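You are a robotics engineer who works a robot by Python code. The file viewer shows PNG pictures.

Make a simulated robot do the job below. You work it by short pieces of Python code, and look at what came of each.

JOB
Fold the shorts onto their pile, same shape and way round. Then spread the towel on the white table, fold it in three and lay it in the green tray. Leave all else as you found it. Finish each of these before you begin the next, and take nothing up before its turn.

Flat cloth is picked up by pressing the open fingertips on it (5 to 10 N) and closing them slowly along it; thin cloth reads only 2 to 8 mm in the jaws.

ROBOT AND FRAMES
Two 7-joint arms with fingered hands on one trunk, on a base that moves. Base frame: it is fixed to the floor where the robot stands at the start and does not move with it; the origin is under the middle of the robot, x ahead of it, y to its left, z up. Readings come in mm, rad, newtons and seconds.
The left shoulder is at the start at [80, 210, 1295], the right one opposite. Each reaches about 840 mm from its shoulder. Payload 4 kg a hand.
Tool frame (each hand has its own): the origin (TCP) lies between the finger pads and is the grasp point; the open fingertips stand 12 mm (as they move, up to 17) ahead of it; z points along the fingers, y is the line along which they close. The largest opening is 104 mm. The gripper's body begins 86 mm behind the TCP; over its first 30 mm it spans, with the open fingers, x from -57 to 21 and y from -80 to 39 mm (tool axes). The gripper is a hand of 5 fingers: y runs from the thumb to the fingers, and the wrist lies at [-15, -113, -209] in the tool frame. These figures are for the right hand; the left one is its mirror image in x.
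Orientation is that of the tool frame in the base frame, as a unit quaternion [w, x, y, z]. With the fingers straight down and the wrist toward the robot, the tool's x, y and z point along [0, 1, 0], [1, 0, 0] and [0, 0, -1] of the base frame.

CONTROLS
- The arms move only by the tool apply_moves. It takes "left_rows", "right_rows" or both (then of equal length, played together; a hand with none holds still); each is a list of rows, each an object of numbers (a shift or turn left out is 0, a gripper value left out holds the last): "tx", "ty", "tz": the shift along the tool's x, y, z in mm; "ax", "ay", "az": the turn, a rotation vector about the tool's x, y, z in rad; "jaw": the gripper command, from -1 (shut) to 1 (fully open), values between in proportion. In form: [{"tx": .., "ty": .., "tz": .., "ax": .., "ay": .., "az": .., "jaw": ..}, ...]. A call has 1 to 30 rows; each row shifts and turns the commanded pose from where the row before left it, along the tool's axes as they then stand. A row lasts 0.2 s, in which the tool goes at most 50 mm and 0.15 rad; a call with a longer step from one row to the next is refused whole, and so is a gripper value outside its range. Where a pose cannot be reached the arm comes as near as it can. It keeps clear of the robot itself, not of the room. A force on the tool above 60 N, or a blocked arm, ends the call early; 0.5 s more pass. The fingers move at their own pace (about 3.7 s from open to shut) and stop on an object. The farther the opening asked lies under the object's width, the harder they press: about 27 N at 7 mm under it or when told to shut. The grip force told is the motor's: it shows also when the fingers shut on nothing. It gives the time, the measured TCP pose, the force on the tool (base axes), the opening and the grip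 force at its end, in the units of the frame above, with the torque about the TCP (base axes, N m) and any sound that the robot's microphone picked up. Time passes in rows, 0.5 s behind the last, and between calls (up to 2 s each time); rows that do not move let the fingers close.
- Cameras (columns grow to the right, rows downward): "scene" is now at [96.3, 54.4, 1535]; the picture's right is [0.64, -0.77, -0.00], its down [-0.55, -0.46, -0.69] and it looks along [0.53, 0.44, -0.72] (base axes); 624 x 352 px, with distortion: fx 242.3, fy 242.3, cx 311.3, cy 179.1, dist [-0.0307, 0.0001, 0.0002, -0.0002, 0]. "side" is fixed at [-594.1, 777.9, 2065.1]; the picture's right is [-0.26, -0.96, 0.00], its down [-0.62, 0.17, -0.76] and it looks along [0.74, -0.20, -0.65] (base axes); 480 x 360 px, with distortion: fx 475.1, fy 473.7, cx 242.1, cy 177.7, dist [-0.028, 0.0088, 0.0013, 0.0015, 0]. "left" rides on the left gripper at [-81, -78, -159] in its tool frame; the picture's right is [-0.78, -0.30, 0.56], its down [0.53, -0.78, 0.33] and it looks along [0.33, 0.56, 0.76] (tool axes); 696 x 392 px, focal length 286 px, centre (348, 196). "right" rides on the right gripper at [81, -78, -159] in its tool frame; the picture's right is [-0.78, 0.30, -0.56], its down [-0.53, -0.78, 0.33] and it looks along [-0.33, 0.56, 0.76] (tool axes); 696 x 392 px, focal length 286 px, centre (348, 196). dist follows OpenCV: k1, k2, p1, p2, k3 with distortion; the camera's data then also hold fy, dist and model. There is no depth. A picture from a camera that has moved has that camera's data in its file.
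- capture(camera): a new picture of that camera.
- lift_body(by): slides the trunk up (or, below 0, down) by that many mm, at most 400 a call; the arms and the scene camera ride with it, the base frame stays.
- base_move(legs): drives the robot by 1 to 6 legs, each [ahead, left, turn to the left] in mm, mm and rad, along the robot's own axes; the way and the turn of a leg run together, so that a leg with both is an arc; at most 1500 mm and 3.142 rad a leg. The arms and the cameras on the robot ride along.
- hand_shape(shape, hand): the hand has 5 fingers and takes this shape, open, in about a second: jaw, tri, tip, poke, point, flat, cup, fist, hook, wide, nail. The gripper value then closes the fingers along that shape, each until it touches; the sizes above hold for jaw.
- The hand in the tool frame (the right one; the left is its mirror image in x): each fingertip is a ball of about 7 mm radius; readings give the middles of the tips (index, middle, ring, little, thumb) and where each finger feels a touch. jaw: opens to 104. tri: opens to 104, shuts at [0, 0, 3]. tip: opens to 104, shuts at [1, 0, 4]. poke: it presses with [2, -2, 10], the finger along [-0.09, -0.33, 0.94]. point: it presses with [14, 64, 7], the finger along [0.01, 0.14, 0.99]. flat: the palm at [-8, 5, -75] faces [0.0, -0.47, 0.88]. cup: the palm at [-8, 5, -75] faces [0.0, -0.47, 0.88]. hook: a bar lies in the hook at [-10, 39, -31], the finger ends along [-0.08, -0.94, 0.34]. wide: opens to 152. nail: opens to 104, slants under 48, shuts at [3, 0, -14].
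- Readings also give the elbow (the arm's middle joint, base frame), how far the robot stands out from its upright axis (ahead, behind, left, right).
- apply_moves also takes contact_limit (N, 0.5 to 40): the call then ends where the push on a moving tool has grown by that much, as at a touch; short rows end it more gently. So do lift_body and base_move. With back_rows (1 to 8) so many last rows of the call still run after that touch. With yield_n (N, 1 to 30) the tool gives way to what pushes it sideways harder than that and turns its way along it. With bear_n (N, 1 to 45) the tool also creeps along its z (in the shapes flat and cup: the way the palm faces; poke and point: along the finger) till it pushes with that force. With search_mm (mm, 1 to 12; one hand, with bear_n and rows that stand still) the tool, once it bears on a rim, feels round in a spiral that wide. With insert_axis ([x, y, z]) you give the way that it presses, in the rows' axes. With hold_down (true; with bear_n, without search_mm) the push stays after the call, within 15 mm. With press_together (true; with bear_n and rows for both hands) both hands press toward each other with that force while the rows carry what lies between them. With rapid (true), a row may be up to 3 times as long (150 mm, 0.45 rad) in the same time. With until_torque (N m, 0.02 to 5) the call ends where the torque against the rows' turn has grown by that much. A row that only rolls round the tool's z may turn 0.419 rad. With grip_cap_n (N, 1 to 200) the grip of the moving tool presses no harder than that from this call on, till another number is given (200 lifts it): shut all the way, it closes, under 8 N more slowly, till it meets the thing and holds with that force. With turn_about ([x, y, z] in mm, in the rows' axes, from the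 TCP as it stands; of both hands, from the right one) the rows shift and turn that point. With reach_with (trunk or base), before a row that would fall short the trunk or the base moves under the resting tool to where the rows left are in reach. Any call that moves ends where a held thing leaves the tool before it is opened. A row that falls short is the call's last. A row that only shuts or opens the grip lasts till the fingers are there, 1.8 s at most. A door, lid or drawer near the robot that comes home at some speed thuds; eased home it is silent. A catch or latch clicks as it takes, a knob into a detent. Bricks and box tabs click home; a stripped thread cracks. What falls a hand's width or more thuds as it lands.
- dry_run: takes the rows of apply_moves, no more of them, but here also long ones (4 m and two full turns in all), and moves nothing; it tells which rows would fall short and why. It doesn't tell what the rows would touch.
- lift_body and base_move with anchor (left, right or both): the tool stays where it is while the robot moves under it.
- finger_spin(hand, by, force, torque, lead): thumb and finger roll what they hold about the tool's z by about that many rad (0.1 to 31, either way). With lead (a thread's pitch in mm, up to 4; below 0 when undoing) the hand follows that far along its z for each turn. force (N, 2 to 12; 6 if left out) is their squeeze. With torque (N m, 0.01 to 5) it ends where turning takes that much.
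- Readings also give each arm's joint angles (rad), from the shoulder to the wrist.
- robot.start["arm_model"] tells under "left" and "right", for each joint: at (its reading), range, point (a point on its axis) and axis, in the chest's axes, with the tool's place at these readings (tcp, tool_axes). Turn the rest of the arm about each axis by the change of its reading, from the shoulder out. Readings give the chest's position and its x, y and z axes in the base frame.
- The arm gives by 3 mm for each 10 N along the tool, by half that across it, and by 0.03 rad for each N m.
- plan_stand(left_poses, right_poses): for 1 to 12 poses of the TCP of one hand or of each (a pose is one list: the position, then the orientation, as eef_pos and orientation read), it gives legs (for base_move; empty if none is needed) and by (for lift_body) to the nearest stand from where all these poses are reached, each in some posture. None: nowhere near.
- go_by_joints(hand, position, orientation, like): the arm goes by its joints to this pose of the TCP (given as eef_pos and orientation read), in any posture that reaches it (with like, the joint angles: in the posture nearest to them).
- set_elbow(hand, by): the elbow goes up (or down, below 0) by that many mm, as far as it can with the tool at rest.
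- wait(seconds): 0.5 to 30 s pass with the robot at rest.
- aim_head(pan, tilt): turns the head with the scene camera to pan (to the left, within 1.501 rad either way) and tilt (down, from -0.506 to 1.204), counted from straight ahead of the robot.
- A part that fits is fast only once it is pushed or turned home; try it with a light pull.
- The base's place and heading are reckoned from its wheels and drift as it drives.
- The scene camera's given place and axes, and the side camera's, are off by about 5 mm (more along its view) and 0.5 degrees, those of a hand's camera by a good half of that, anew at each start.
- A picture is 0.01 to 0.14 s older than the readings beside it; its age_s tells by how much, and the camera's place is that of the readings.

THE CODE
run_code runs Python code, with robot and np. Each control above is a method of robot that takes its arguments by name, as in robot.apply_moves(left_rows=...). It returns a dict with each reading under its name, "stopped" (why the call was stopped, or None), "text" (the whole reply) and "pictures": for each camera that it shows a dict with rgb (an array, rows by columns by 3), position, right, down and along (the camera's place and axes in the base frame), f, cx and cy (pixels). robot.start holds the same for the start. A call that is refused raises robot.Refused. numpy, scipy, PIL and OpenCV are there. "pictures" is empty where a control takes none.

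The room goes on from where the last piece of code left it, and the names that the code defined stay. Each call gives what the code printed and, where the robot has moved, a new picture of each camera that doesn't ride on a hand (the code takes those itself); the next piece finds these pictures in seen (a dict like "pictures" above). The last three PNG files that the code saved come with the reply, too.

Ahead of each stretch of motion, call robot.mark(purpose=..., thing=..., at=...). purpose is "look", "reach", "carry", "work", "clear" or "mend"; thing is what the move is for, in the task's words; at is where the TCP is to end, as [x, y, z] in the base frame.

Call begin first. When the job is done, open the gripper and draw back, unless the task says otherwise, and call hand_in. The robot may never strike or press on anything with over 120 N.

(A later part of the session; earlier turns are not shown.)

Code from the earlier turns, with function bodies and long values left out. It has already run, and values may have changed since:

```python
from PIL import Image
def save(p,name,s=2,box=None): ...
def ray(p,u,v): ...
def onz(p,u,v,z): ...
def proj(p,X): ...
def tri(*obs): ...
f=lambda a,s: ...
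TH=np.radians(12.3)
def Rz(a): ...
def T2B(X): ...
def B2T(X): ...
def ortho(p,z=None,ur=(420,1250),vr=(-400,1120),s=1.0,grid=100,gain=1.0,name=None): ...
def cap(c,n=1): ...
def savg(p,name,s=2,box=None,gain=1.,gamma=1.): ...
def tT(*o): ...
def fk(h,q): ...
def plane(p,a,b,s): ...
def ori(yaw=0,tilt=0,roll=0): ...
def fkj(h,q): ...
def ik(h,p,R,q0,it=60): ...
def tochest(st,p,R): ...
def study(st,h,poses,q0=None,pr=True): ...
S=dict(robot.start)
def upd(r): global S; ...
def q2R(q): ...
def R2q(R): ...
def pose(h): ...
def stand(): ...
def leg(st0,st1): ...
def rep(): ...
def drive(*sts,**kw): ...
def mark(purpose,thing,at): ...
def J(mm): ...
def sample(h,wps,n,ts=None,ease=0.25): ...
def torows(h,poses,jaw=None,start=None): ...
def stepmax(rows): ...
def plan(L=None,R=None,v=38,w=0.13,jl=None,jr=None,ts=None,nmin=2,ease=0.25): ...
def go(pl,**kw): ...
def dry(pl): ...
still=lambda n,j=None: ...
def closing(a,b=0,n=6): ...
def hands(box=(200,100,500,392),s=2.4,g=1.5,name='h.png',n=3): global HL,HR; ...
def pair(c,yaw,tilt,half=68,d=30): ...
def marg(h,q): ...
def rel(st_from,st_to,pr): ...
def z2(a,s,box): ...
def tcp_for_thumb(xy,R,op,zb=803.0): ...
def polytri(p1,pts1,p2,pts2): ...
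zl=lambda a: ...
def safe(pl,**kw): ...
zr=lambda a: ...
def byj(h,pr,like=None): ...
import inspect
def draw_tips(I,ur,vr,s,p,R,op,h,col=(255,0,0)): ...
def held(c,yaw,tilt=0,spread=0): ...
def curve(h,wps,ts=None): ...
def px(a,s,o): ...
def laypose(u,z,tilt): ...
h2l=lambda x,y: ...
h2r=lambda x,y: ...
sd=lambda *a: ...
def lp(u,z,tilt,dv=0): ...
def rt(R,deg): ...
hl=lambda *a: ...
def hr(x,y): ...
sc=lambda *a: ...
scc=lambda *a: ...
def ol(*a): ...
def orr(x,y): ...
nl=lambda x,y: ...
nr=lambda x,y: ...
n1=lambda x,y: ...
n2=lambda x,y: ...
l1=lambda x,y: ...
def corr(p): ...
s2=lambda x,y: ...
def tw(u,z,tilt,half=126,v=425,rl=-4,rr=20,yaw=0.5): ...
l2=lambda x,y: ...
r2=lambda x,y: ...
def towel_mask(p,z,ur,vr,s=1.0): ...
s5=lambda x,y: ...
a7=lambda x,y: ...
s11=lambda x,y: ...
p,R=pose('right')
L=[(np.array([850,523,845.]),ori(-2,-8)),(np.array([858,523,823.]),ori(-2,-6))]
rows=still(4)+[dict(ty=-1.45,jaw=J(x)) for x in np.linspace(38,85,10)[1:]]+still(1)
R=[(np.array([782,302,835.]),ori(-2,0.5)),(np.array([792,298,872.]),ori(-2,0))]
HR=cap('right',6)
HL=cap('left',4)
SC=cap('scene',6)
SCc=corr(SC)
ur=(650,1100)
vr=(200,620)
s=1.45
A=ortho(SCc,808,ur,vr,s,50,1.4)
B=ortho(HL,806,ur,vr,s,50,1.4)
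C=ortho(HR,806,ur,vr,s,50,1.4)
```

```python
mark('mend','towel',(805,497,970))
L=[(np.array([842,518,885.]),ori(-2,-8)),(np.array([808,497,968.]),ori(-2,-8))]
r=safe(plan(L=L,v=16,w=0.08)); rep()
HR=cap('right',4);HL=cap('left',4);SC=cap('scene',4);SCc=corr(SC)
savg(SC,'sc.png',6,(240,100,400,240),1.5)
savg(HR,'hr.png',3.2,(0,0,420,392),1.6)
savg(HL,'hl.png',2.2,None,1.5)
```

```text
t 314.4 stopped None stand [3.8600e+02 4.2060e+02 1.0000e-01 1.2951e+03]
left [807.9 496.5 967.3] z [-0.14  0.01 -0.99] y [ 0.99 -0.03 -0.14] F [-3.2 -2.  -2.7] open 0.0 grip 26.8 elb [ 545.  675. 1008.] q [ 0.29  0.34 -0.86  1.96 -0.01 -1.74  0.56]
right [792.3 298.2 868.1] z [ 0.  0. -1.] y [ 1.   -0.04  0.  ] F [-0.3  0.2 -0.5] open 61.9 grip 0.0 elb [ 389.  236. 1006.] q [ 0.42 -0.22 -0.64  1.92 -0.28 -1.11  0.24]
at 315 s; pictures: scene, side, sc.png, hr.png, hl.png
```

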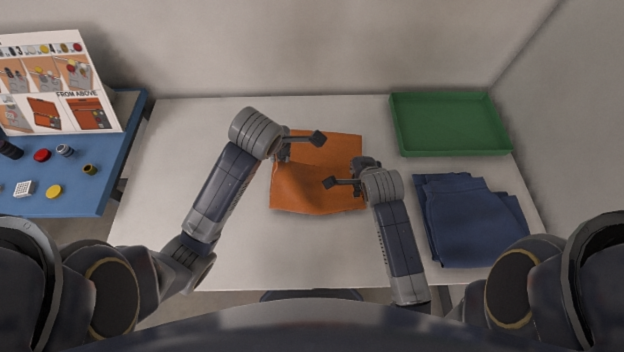

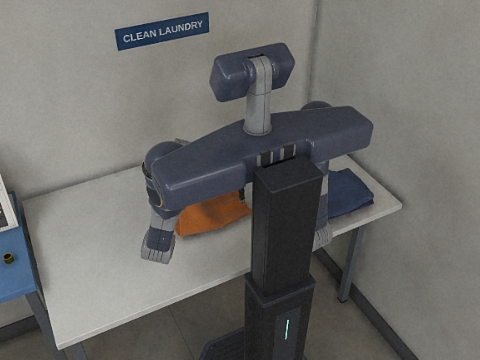

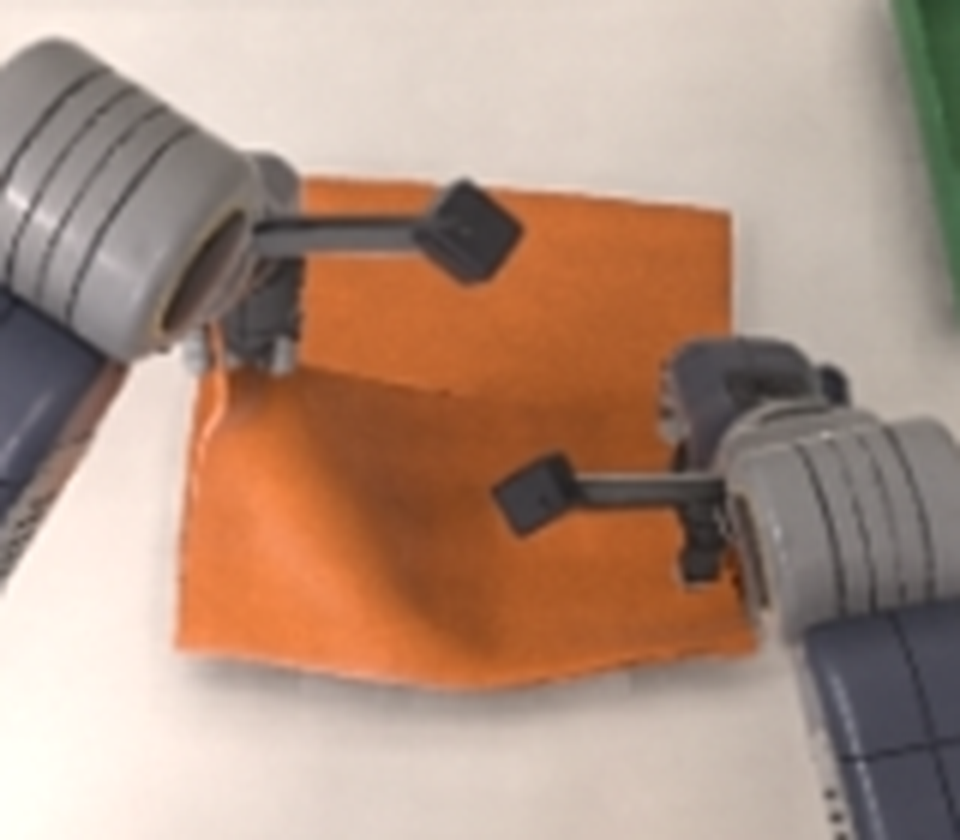

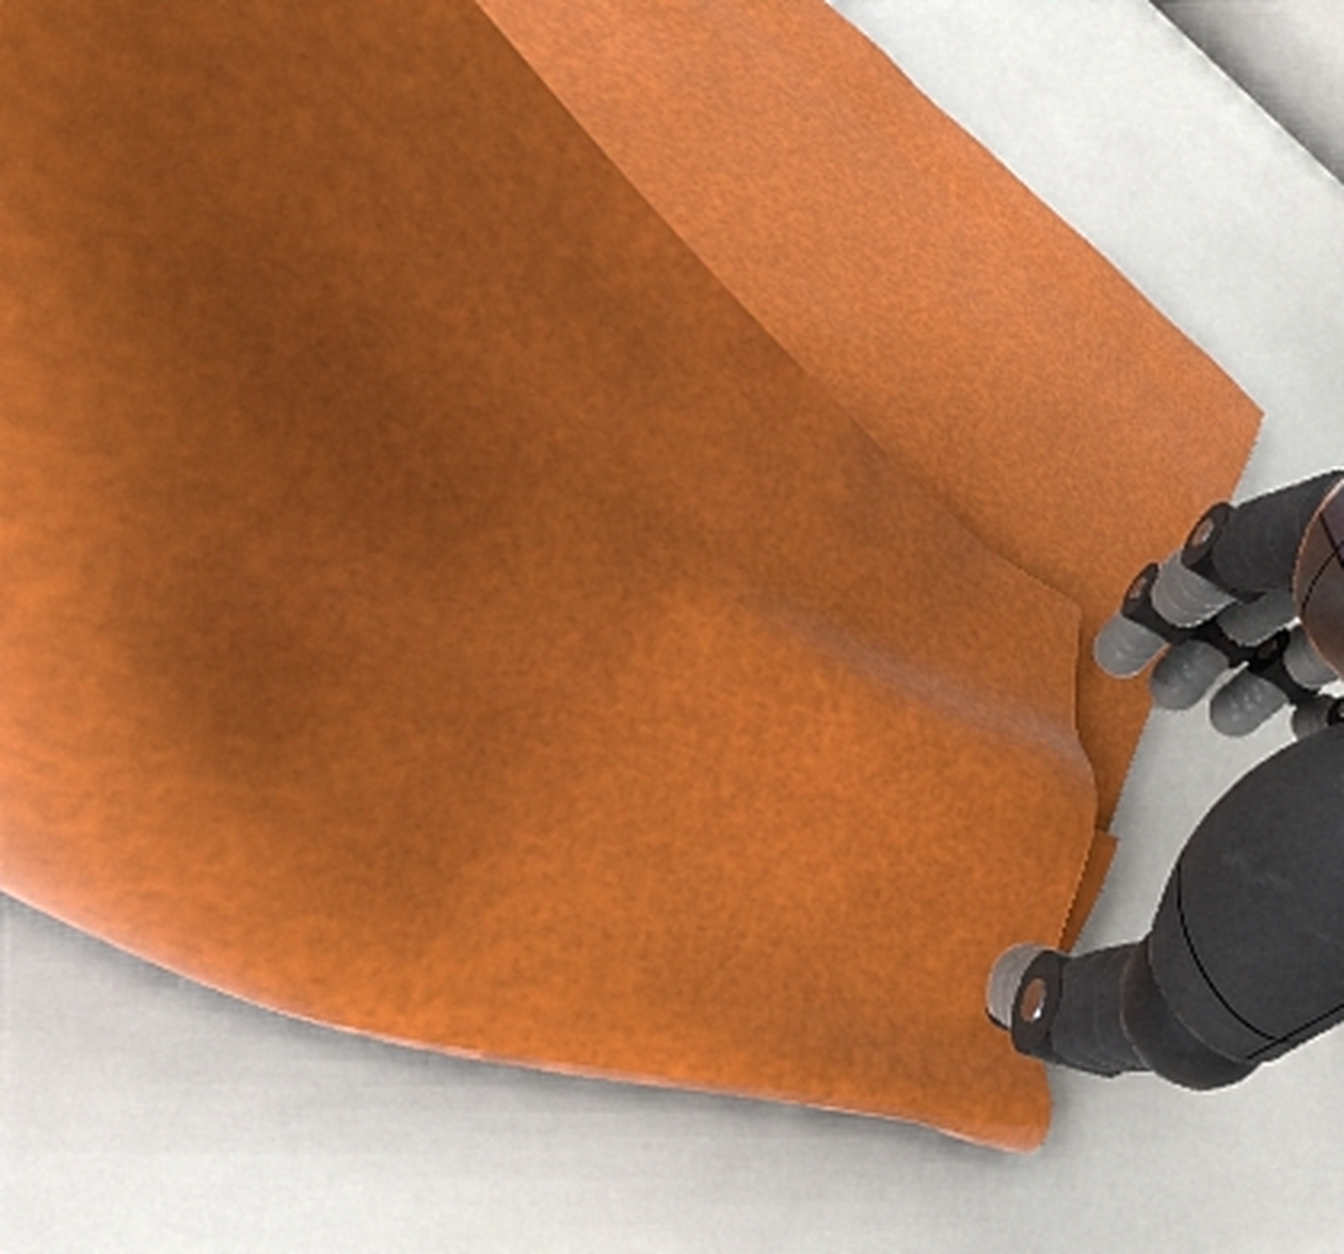

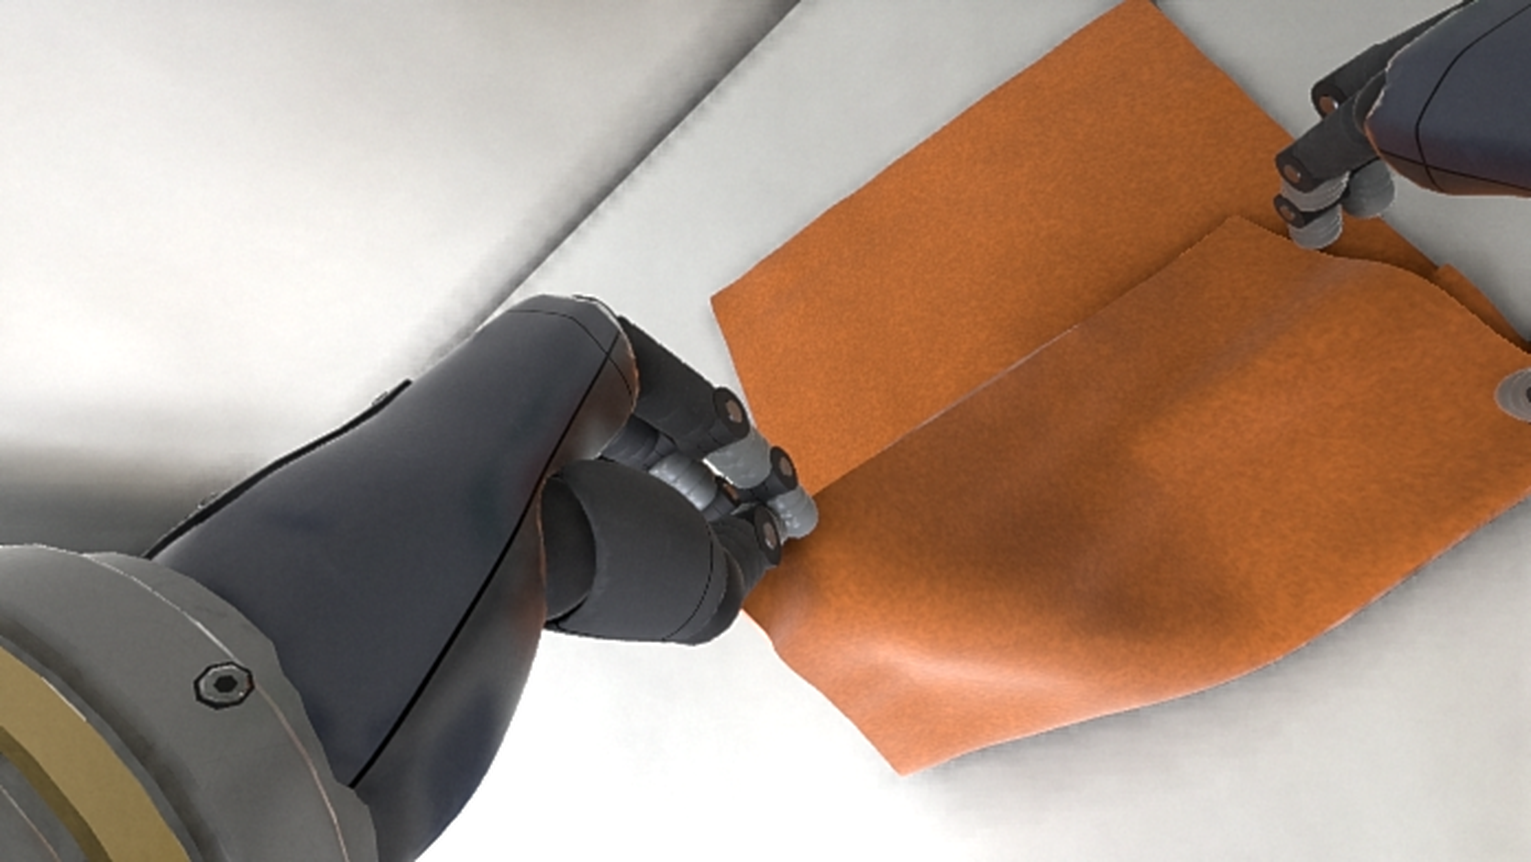

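```python
b3=lambda x,y:(HR,*px((x,y),3.2,(0,0))); c2=lambda x,y:(HL,*px((x,y),2.2,(0,0)))
print('corner',tT(b3(1078,605),c2(1232,214)))
print('step',tT(b3(1115,836),c2(1448,266)))
print('far right',tT(b3(1264,412),sc(0,0)) if 0 else B2T(onz(*b3(1264,412),804)).round(), 'far left',B2T(onz(*c2(711,299),804)).round())
e1=[px(q,3.2,(0,0)) for q in ((1030,578),(985,548),(900,465),(800,365),(680,230),(560,95))]
e2=[px(q,2.2,(0,0)) for q in ((1232,214),(1190,247),(1130,290),(1075,328),(980,388),(900,440),(820,494))]
for X,e in polytri(HR,e1,HL,e2): print(X,e)
e1=[px(q,3.2,(0,0)) for q in ((1077,660),(1075,730),(1095,800),(1085,870))]
e2=[px(q,2.2,(0,0)) for q in ((1232,214),(1280,238),(1330,256),(1390,262),(1440,282),(1490,325),(1530,355))]
for X,e in polytri(HR,e1,HL,e2): print('side',X,e)
```

```text
corner (array([881., 288., 798.]), [2.2, 2.2])
step (array([808., 262., 818.]), [2.1, 2.1])
far right [1010.  245.  804.] far left [1046.  538.  804.]
[879. 309. 799.] 0.1
[877. 327. 802.] 0.0
[866. 363. 828.] 0.0
[858. 395. 850.] 0.1
[849. 423. 875.] 0.0
[842. 444. 894.] 0.0
side [883. 271. 766.] 0.0
side [855. 265. 771.] 0.0
side [829. 258. 786.] 0.0
side [820. 236. 752.] 0.0
at 315 s; pictures: none, as the robot has not moved
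```

```python
mark('mend','towel',(860,325,830))
L=[(np.array([850,492,1018.]),ori(-2,-6))]
R=[(np.array([830,303,880.]),ori(-4,-2)),(np.array([872,312,880.]),ori(-8,-6))]
r=safe(plan(L=L,R=R,v=12,w=0.08,jr=lambda n:[46]*n)); rep()
HR=cap('right',4);HL=cap('left',4);SC=cap('scene',4);SCc=corr(SC)
savg(SC,'sc.png',6,(240,100,400,240),1.5)
savg(HR,'hr.png',3.2,(0,0,420,392),1.6)
savg(HL,'hl.png',2.2,None,1.5)
```

```text
t 316.7 stopped None stand [3.8600e+02 4.2060e+02 1.0000e-01 1.2952e+03]
left [ 850.8  491.2 1018.5] z [-0.11  0.01 -0.99] y [ 0.99 -0.04 -0.11] F [-0.8 -0.  -2.1] open 0.0 grip 27.0 elb [ 615.  682. 1039.] q [ 0.21  0.59 -0.78  1.87  0.14 -1.83  0.61]
right [872.3 312.2 880.3] z [-0.1   0.01 -0.99] y [ 0.99 -0.14 -0.1 ] F [ 0.4 -1.3 -0.2] open 45.1 grip 0.0 elb [ 524.  184. 1002.] q [ 0.3   0.26 -0.72  1.65 -0.12 -1.39  0.57]
at 317 s; pictures: scene, side, sc.png, hr.png, hl.png
```

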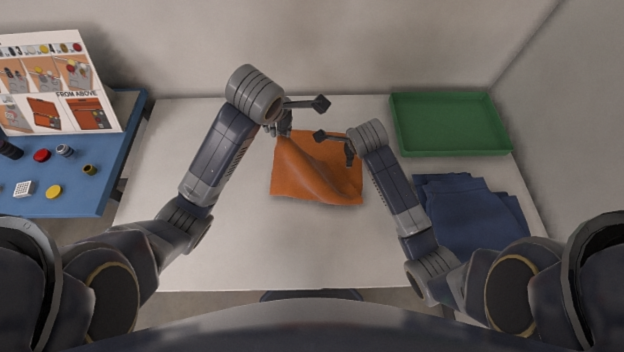

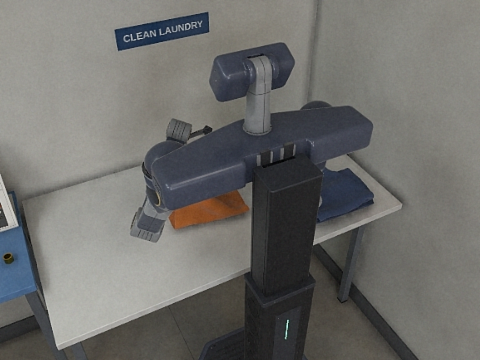

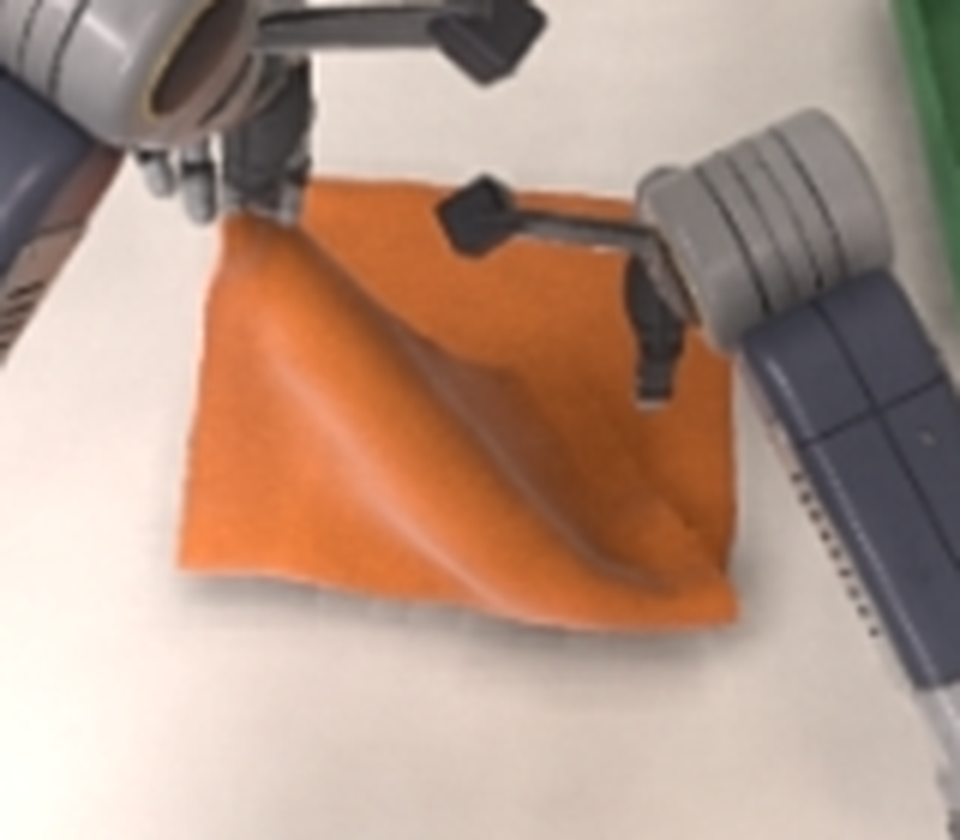

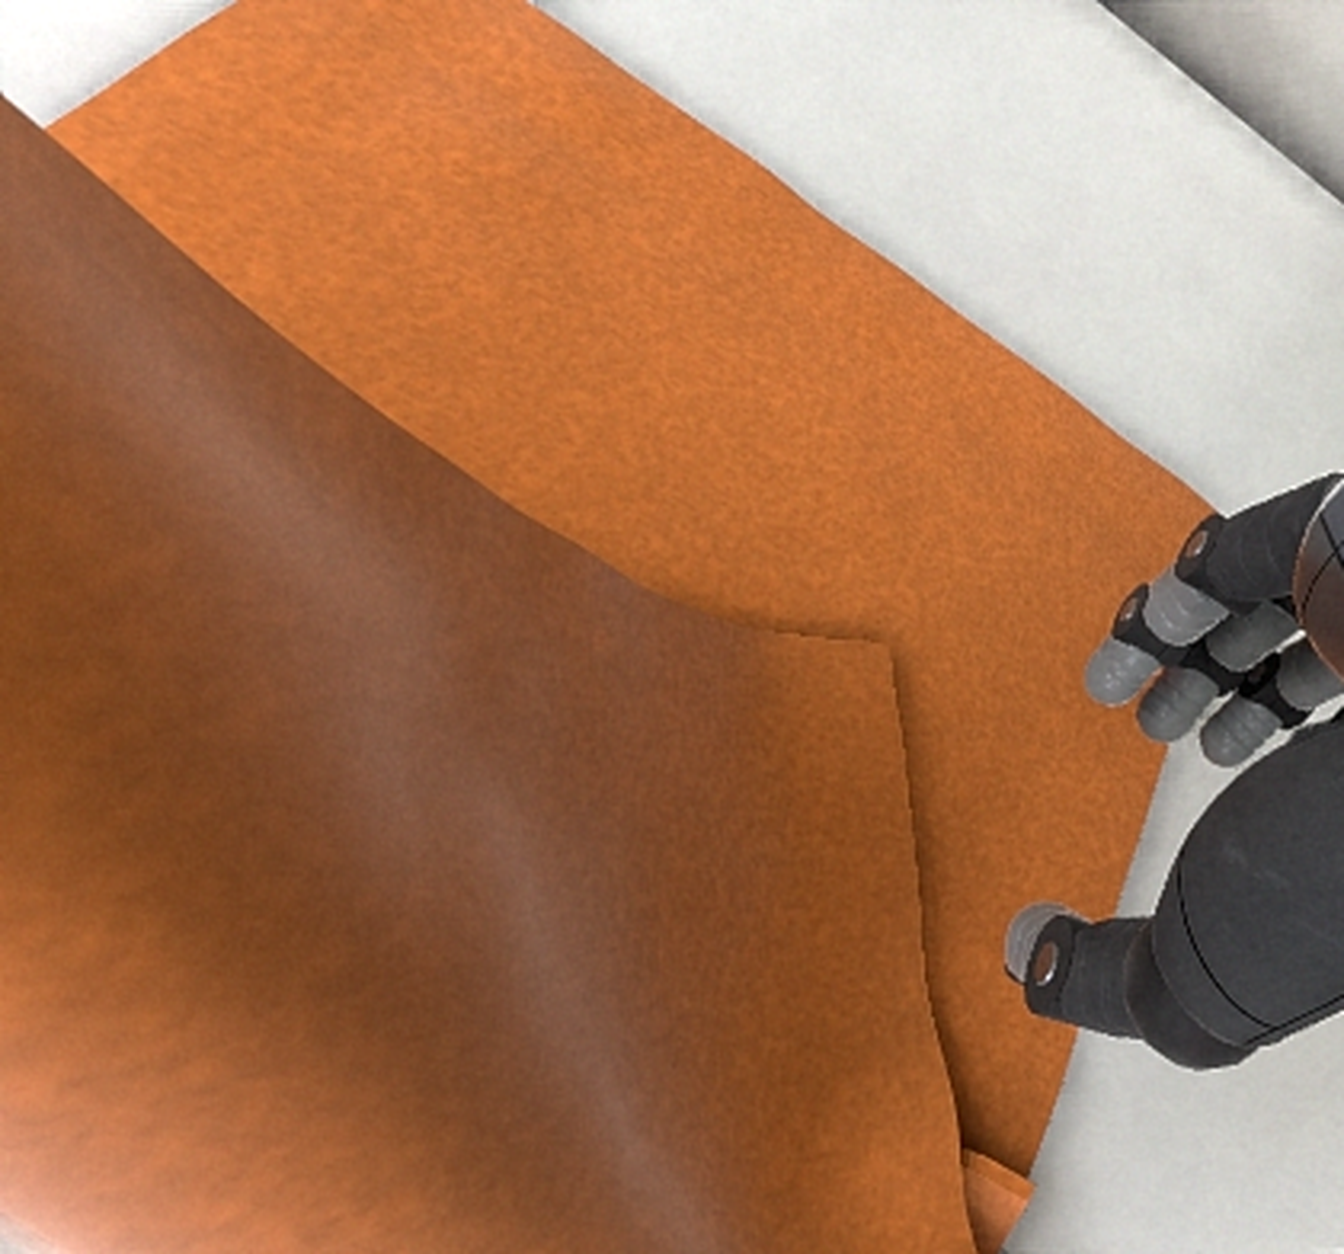

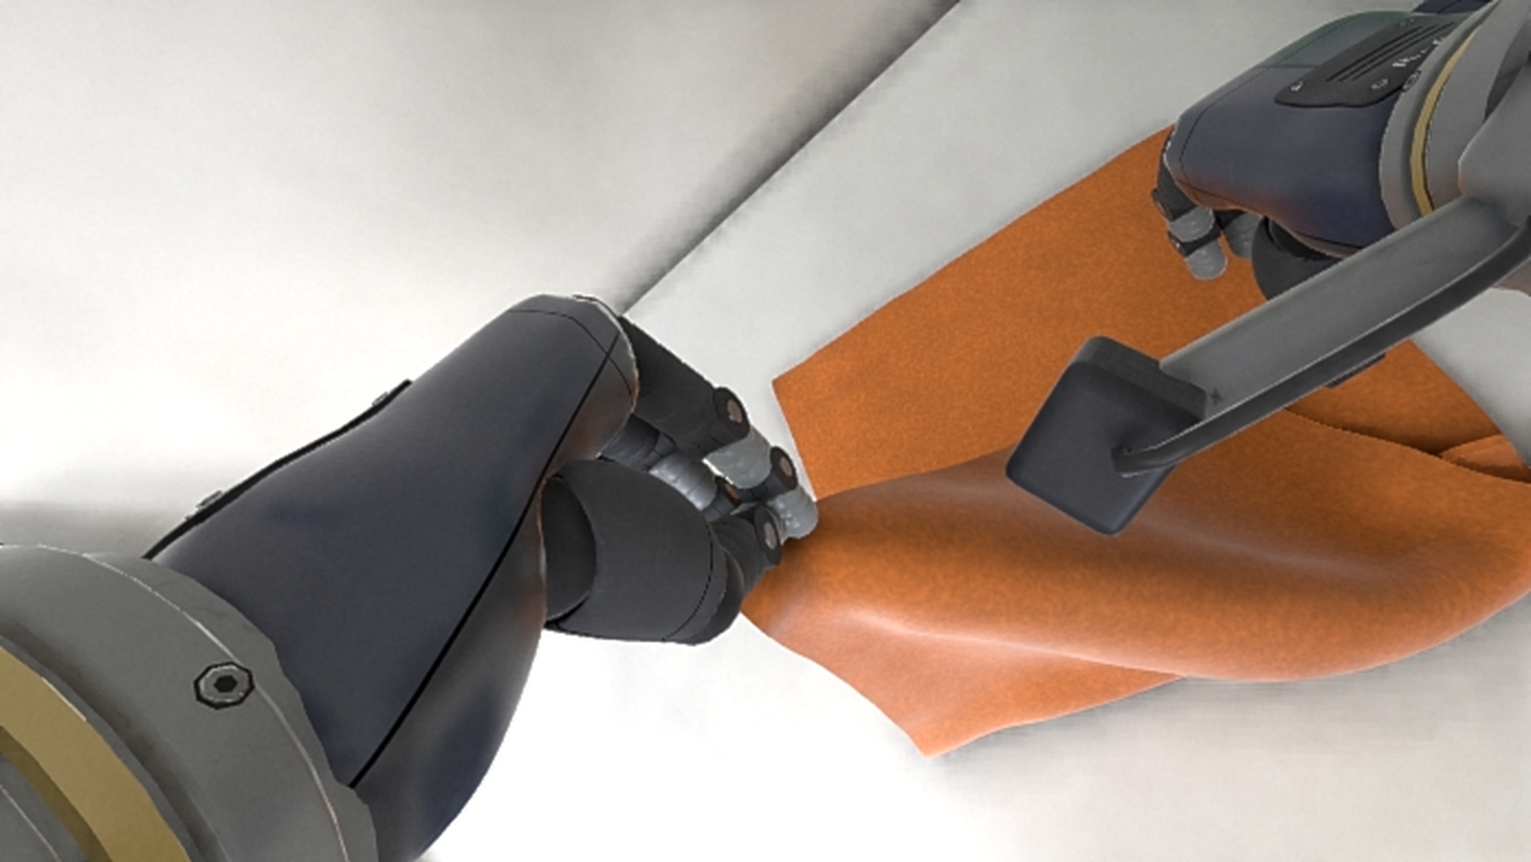

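```python
b3=lambda x,y:(HR,*px((x,y),3.2,(0,0)))
C=B2T(onz(*b3(890,643),808)); print('corner',C.round(),[B2T(onz(*b3(*q),810)).round() for q in ((905,780),(928,1000),(960,1150))])
G=pose('left')[0]; n=np.cross(G-C,[0,0,1.]); n/=np.linalg.norm(n)
for q in ((820,635),(740,628),(660,597),(590,552),(520,512),(300,352),(0,95)):
    o,d=ray(*b3(*q)); o=B2T(o); d=B2T(d); X=o+d*((C-o)@n)/(d@n); print(q,X.round())
e1=[px(q,3.2,(0,0)) for q in ((740,628),(660,597),(590,552),(520,512),(300,352),(0,95))]
e2=[px(q,6,(240,100)) for q in ((560,380),(515,372),(475,365),(440,345),(380,305),(300,232))]
for X,e in polytri(HR,e1,SCc,e2): print(X,e)
savg(SC,'sc.png',12,(285,130,365,200),1.7,1.4)
```

```text
corner [911. 350. 808.] [array([877., 333., 810.]), array([827., 308., 810.]), array([797., 288., 810.])]
(820, 635) [903. 368. 813.]
(740, 628) [895. 387. 817.]
(660, 597) [887. 405. 839.]
(590, 552) [882. 419. 865.]
(520, 512) [878. 428. 882.]
(300, 352) [870. 447. 926.]
(0, 95) [865. 458. 959.]
[893. 387. 825.] 0.1
[884. 405. 850.] 0.0
[880. 418. 870.] 0.1
[876. 427. 889.] 0.1
[871. 448. 922.] 0.1
[869. 463. 951.] 0.0
at 317 s; pictures: sc.png
```

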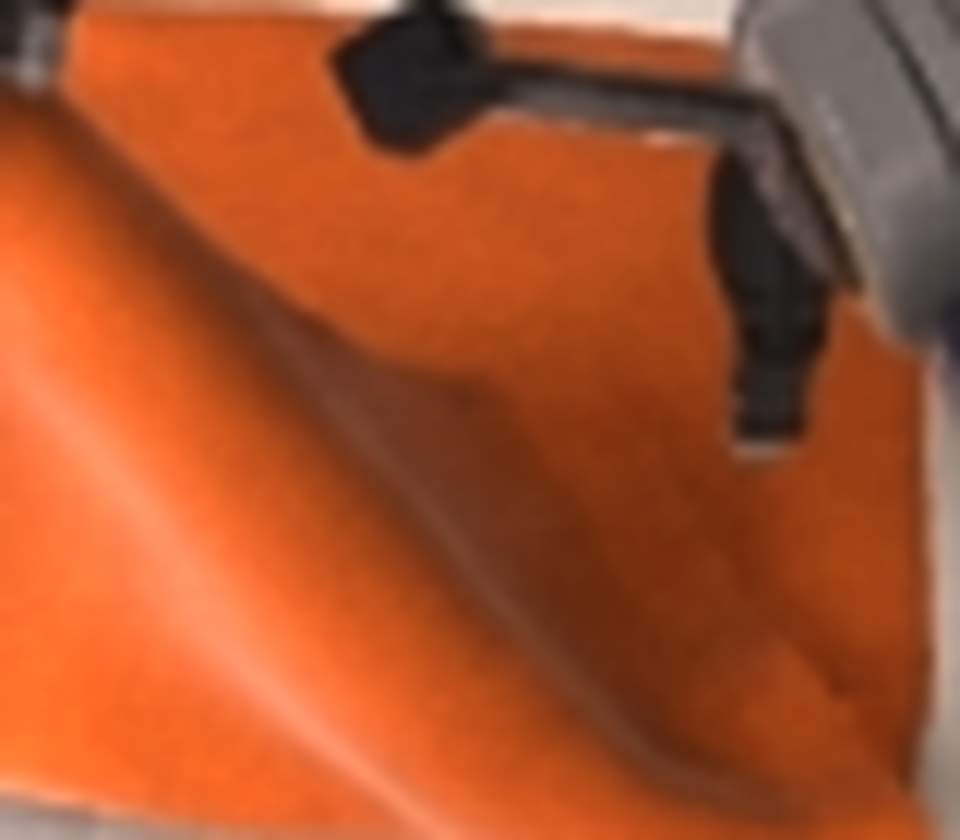

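```python
r=upd(robot.hand_shape(shape='tip',hand='right')); rep(); print(S['right_fingertips'])
```

```text
t 318.1 stopped None stand [3.8600e+02 4.2060e+02 1.0000e-01 1.2952e+03]
left [ 850.7  491.3 1018.3] z [-0.11  0.01 -0.99] y [ 0.99 -0.04 -0.11] F [-0.8 -0.  -2. ] open 0.0 grip 27.3 elb [ 614.  682. 1038.] q [ 0.21  0.59 -0.79  1.88  0.14 -1.83  0.61]
right [872.3 311.9 880.5] z [-0.1   0.01 -0.99] y [ 0.99 -0.14 -0.1 ] F [ 0.4 -1.3 -0.1] open 94.0 grip 0.1 elb [ 523.  184. 1001.] q [ 0.3   0.26 -0.72  1.65 -0.12 -1.39  0.57]
[[1.4, 53.8, 4.0], [-9.7, -4.6, -42.7], [-25.0, -7.0, -53.4], [-36.8, -9.0, -58.0], [-0.1, -57.8, 1.7]]
at 318 s; pictures: scene, side
```

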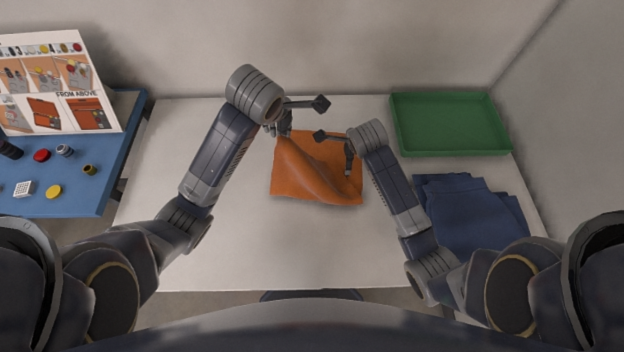

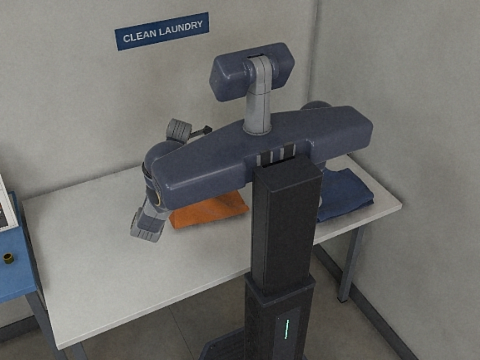

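```python
RT=ori(22,-18)
def by_index(p,R,op): return (np.array(p,float)-R@np.array([1,op/2+7,4.]),R)
R=[by_index((918,370,868),ori(8,-12),60),by_index((915,402,840),RT,36),by_index((910,405,817),RT,36)]
print([w[0].round() for w in R])
pl=plan(R=R,v=12,w=0.07,nmin=12,jr=lambda n:[36]*n)
r=safe(pl); rep()
HR=cap('right',4);HL=cap('left',2)
savg(HR,'hr.png',4.5,(170,110,450,350),1.8)
p,Rm=pose('right'); print([(p+Rm@np.array(t)).round() for t in S['right_fingertips']])
```

```text
[array([883., 364., 880.]), array([894., 393., 852.]), array([889., 396., 829.])]
Traceback (most recent call last):
  File "code136", line 6, in <module>
    r=safe(pl); rep()
  File "code54", line 2, in safe
    t=robot.dry_run(**{a:b[:30] for a,b in pl.items()})['text']
                                           ^^^^^^^^
AttributeError: 'NoneType' object has no attribute 'items'
at 318 s; pictures: none, as the robot has not moved
```

```python
for n_ in (12,30,100):
    rows=torows('right',sample('right',R,n_,None,0.25),None); print(n_,stepmax(rows),rows[0])
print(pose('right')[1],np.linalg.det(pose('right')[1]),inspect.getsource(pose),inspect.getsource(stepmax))
```

```text
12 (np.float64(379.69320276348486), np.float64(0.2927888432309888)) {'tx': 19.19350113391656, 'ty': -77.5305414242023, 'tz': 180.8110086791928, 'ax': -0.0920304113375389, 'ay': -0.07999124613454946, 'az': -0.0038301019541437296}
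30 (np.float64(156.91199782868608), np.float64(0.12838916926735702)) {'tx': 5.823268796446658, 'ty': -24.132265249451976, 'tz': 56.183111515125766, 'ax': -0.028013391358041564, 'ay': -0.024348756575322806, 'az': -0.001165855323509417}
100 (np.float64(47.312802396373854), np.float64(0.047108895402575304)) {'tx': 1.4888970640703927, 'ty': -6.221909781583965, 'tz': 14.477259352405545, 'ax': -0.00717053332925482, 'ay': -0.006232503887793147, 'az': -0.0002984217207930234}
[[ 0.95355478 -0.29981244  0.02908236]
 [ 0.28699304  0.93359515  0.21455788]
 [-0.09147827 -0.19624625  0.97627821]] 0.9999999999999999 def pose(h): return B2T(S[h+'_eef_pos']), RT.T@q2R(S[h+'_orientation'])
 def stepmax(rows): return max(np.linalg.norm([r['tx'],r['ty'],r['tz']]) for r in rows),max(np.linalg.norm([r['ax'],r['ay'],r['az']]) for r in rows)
at 318 s; pictures: none, as the robot has not moved
```

```python
import types,builtins
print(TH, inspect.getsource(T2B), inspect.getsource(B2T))
RT=Rz(TH if TH<1 else np.radians(TH))
used=set()
def names(co):
    s_=set(co.co_names)
    for c_ in co.co_consts:
        if isinstance(c_,types.CodeType): s_|=names(c_)
    return s_
for k_,f_ in list(globals().items()):
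    if isinstance(f_,types.FunctionType) and f_.__code__.co_filename.startswith('code'): used|=names(f_.__code__)
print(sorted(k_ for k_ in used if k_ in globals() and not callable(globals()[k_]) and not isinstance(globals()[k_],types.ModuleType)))
rep()
```

```text
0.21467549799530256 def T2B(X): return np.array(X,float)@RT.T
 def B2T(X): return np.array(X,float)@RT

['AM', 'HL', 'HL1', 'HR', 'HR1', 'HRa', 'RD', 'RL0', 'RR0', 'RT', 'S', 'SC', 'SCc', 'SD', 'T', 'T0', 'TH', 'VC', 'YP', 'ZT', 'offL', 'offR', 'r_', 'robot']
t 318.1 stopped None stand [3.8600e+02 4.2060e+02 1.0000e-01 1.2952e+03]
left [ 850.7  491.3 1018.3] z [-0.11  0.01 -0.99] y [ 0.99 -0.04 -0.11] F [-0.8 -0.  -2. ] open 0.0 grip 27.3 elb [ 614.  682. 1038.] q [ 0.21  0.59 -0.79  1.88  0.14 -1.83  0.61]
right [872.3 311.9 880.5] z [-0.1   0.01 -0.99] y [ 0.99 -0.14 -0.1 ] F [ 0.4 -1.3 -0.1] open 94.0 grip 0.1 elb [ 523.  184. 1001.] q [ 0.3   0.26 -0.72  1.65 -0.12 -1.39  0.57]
at 318 s; pictures: none, as the robot has not moved
```

```python
O22=ori(22,-18)
Rw=[by_index((918,370,868),ori(8,-12),60),by_index((915,402,840),O22,36),by_index((910,405,817),O22,36)]
pl=plan(R=Rw,v=12,w=0.07,nmin=12,jr=lambda n:[36]*n); print(len(pl['right_rows']))
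r=safe(pl); rep()
HR=cap('right',4);HL=cap('left',2)
savg(HR,'hr.png',4.5,(170,110,450,350),1.8)
def tips(h):
    p,Rm=pose(h); print([(p+Rm@np.array(t)).round() for t in S[h+'_fingertips']])
tips('right')
```

```text
17
t 323.9 stopped None stand [3.8600e+02 4.2060e+02 1.0000e-01 1.2951e+03]
left [ 850.7  491.4 1018.2] z [-0.11  0.01 -0.99] y [ 0.99 -0.04 -0.11] F [-0.7  1.1 -2.6] open 0.0 grip 27.2 elb [ 614.  682. 1038.] q [ 0.21  0.59 -0.79  1.88  0.14 -1.83  0.61]
right [888.7 395.6 827.9] z [-0.29 -0.12 -0.95] y [ 0.88  0.35 -0.31] F [ 1.5 -1.2 -0.3] open 34.8 grip 0.0 elb [ 612.  187. 1033.] q [ 0.1   0.56 -0.78  1.2   0.3  -1.29  0.24]
[array([910., 404., 817.]), array([903., 391., 874.]), array([908., 377., 883.]), array([912., 366., 889.]), array([865., 386., 833.])]
at 324 s; pictures: scene, side, hr.png
```

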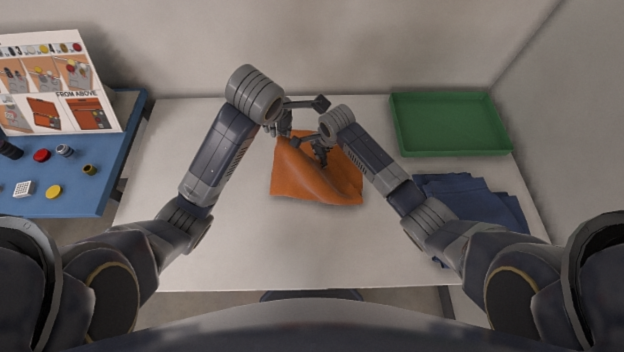

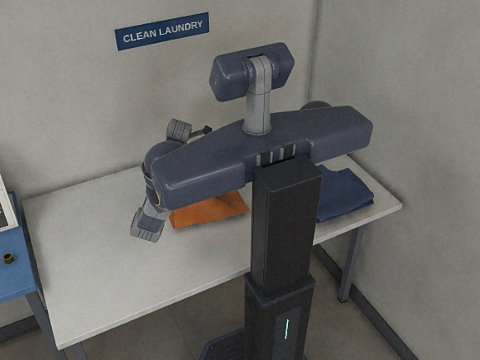

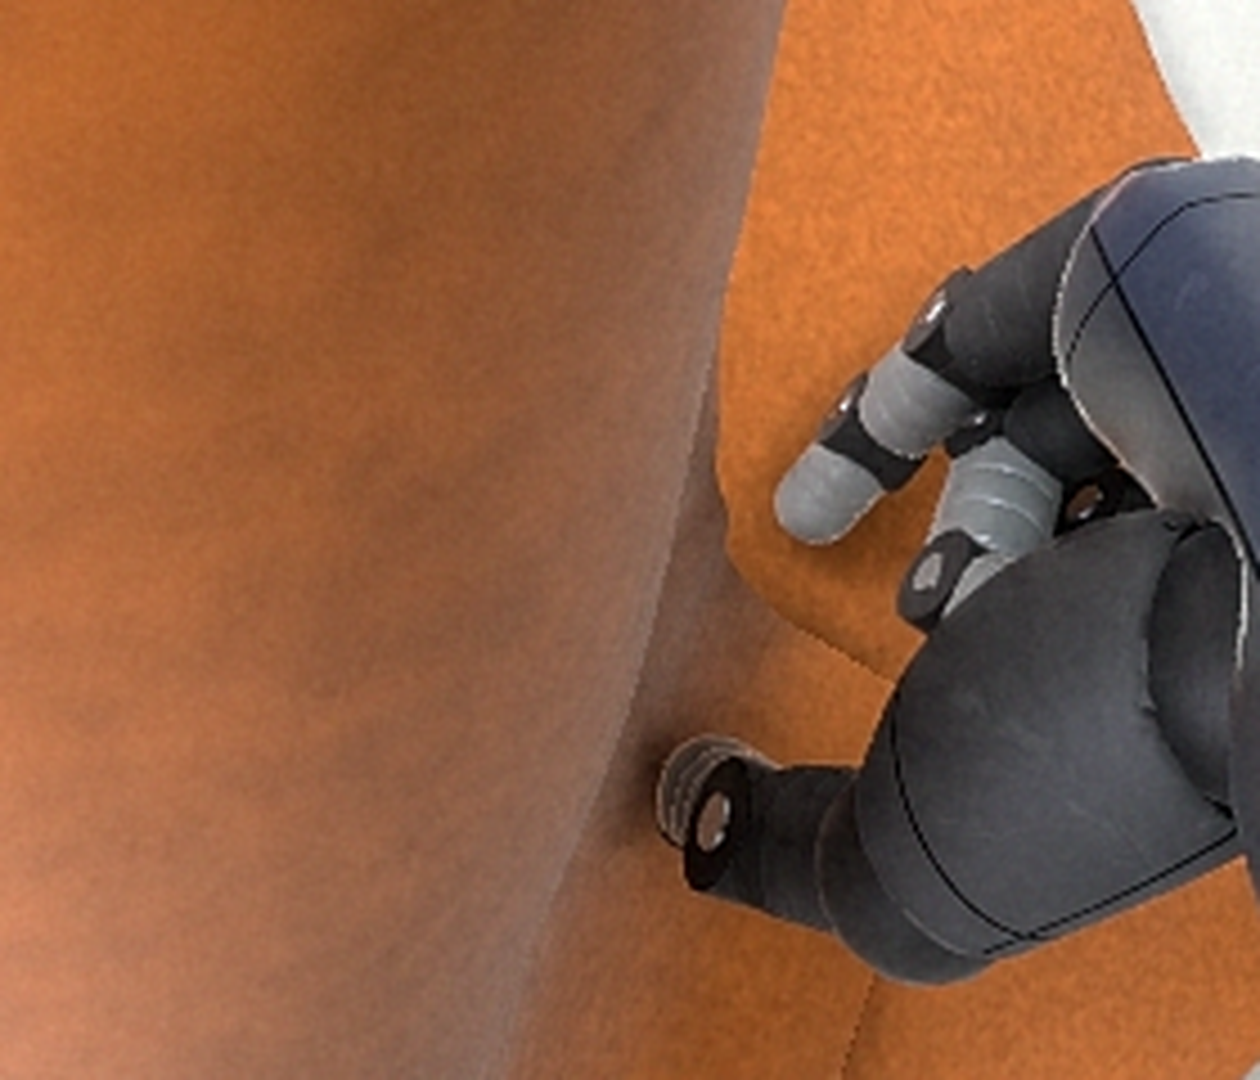

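```python
b4=lambda x,y:(HR,*px((x,y),4.5,(170,110)))
for q in ((890,680),(830,645),(775,612),(735,565),(720,480),(718,380),(740,210)):
    o,d=ray(*b4(*q)); o=B2T(o); d=B2T(d); X=o+d*((C-o)@n)/(d@n); print(q,X.round(),(o+d*(808-o[2])/d[2]).round())
print(n,C)
```

```text
(890, 680) [901. 372. 817.] [905. 368. 808.]
(830, 645) [896. 384. 818.] [900. 380. 808.]
(775, 612) [892. 395. 819.] [895. 391. 808.]
(735, 565) [885. 411. 839.] [894. 402. 808.]
(720, 480) [876. 432. 881.] [900. 414. 808.]
(718, 380) [870. 446. 912.] [910. 428. 808.]
(740, 210) [865. 457. 942.] [931. 448. 808.]
[ 0.92022916  0.39137999 -0.        ] [910.96007884 349.72967053 808.        ]
at 324 s; pictures: none, as the robot has not moved
```

```python
O45=ori(44,-20)
Rw=[by_index((906,410,817),ori(36,-19),36),by_index((897,415,816),O45,36),by_index((876,407,816),O45,36),by_index((873,397,816),O45,36),by_index((881,378,816),ori(40,-20),36)]
pLh,RLh=pose('left')
for w_ in Rw:
    cam_=w_[0]+w_[1]@np.array([81,-78,-159.]); print(cam_.round(),'in left tool frame',(RLh.T@(cam_-pLh)).round())
pl=plan(R=Rw,v=9,w=0.07); print(len(pl['right_rows']))
r=safe(pl); rep()
HR=cap('right',4)
savg(HR,'hr.png',4.5,(170,110,450,350),1.8); tips('right')
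```

```text
[ 823.  449. 1005.] in left tool frame [-44. -24.  16.]
[ 812.  444. 1004.] in left tool frame [-49. -35.  18.]
[ 791.  436. 1004.] in left tool frame [-58. -56.  20.]
[ 788.  426. 1004.] in left tool frame [-68. -58.  20.]
[ 798.  413. 1004.] in left tool frame [-81. -48.  19.]
28
t 329.8 stopped None stand [3.8600e+02 4.2060e+02 1.0000e-01 1.2956e+03]
left [ 850.7  491.4 1018.2] z [-0.11  0.01 -0.99] y [ 0.99 -0.04 -0.11] F [-0.6  1.  -2.6] open 0.0 grip 26.8 elb [ 614.  682. 1039.] q [ 0.21  0.59 -0.79  1.88  0.14 -1.83  0.61]
right [865.  363.5 829. ] z [-0.27 -0.22 -0.94] y [ 0.72  0.6  -0.34] F [ 0.7 -1.  -0.2] open 34.8 grip 0.1 elb [ 595.  167. 1028.] q [ 0.25  0.51 -0.84  1.28  0.42 -1.34 -0.15]
[array([882., 378., 817.]), array([881., 365., 874.]), array([891., 353., 883.]), array([898., 344., 889.]), array([845., 347., 835.])]
at 330 s; pictures: scene, side, hr.png
```

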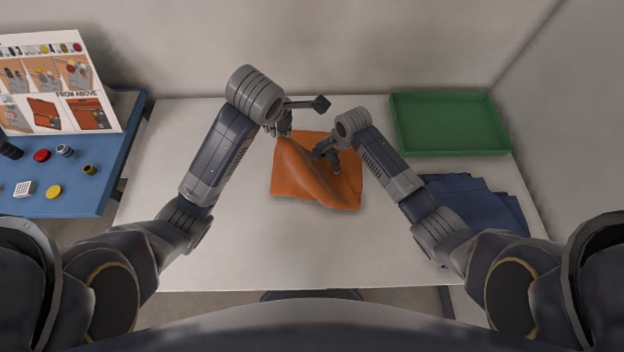

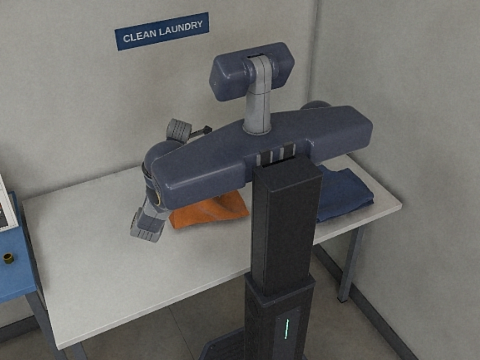

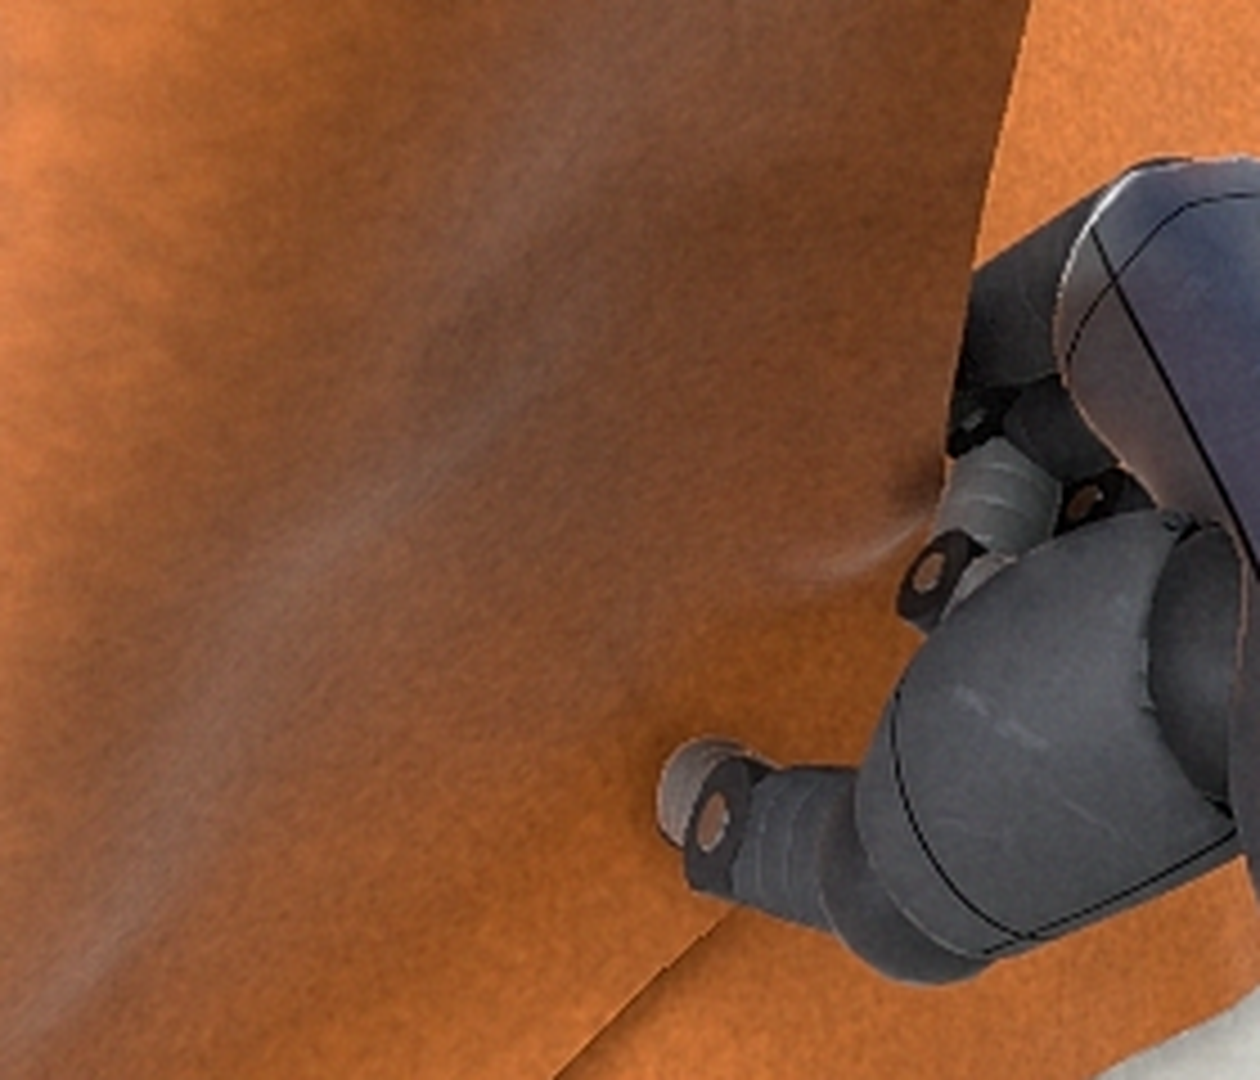

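```python
rows=[dict(ty=3.,tz=-1.8,jaw=J(x)) for x in (28,21,14,7,0)]+still(2)
r=upd(robot.apply_moves(right_rows=rows)); rep()
HR=cap('right',4)
savg(HR,'hr.png',4.5,(170,110,450,350),1.8); tips('right')
```

```text
t 331.7 stopped None stand [3.8600e+02 4.2060e+02 1.0000e-01 1.2956e+03]
left [ 850.7  491.4 1018.2] z [-0.11  0.01 -0.99] y [ 0.99 -0.04 -0.11] F [-0.6  1.1 -2.5] open 0.0 grip 27.4 elb [ 614.  682. 1039.] q [ 0.21  0.59 -0.79  1.88  0.14 -1.83  0.61]
right [878.8 373.8 832.1] z [-0.27 -0.22 -0.94] y [ 0.72  0.6  -0.34] F [ 1.1 -0.9 -0.8] open 0.0 grip 10.6 elb [ 613.  171. 1036.] q [ 0.2   0.57 -0.83  1.22  0.45 -1.32 -0.13]
[array([881., 378., 825.]), array([895., 375., 877.]), array([905., 363., 886.]), array([913., 354., 892.]), array([872., 368., 831.])]
at 332 s; pictures: scene, side, hr.png
```

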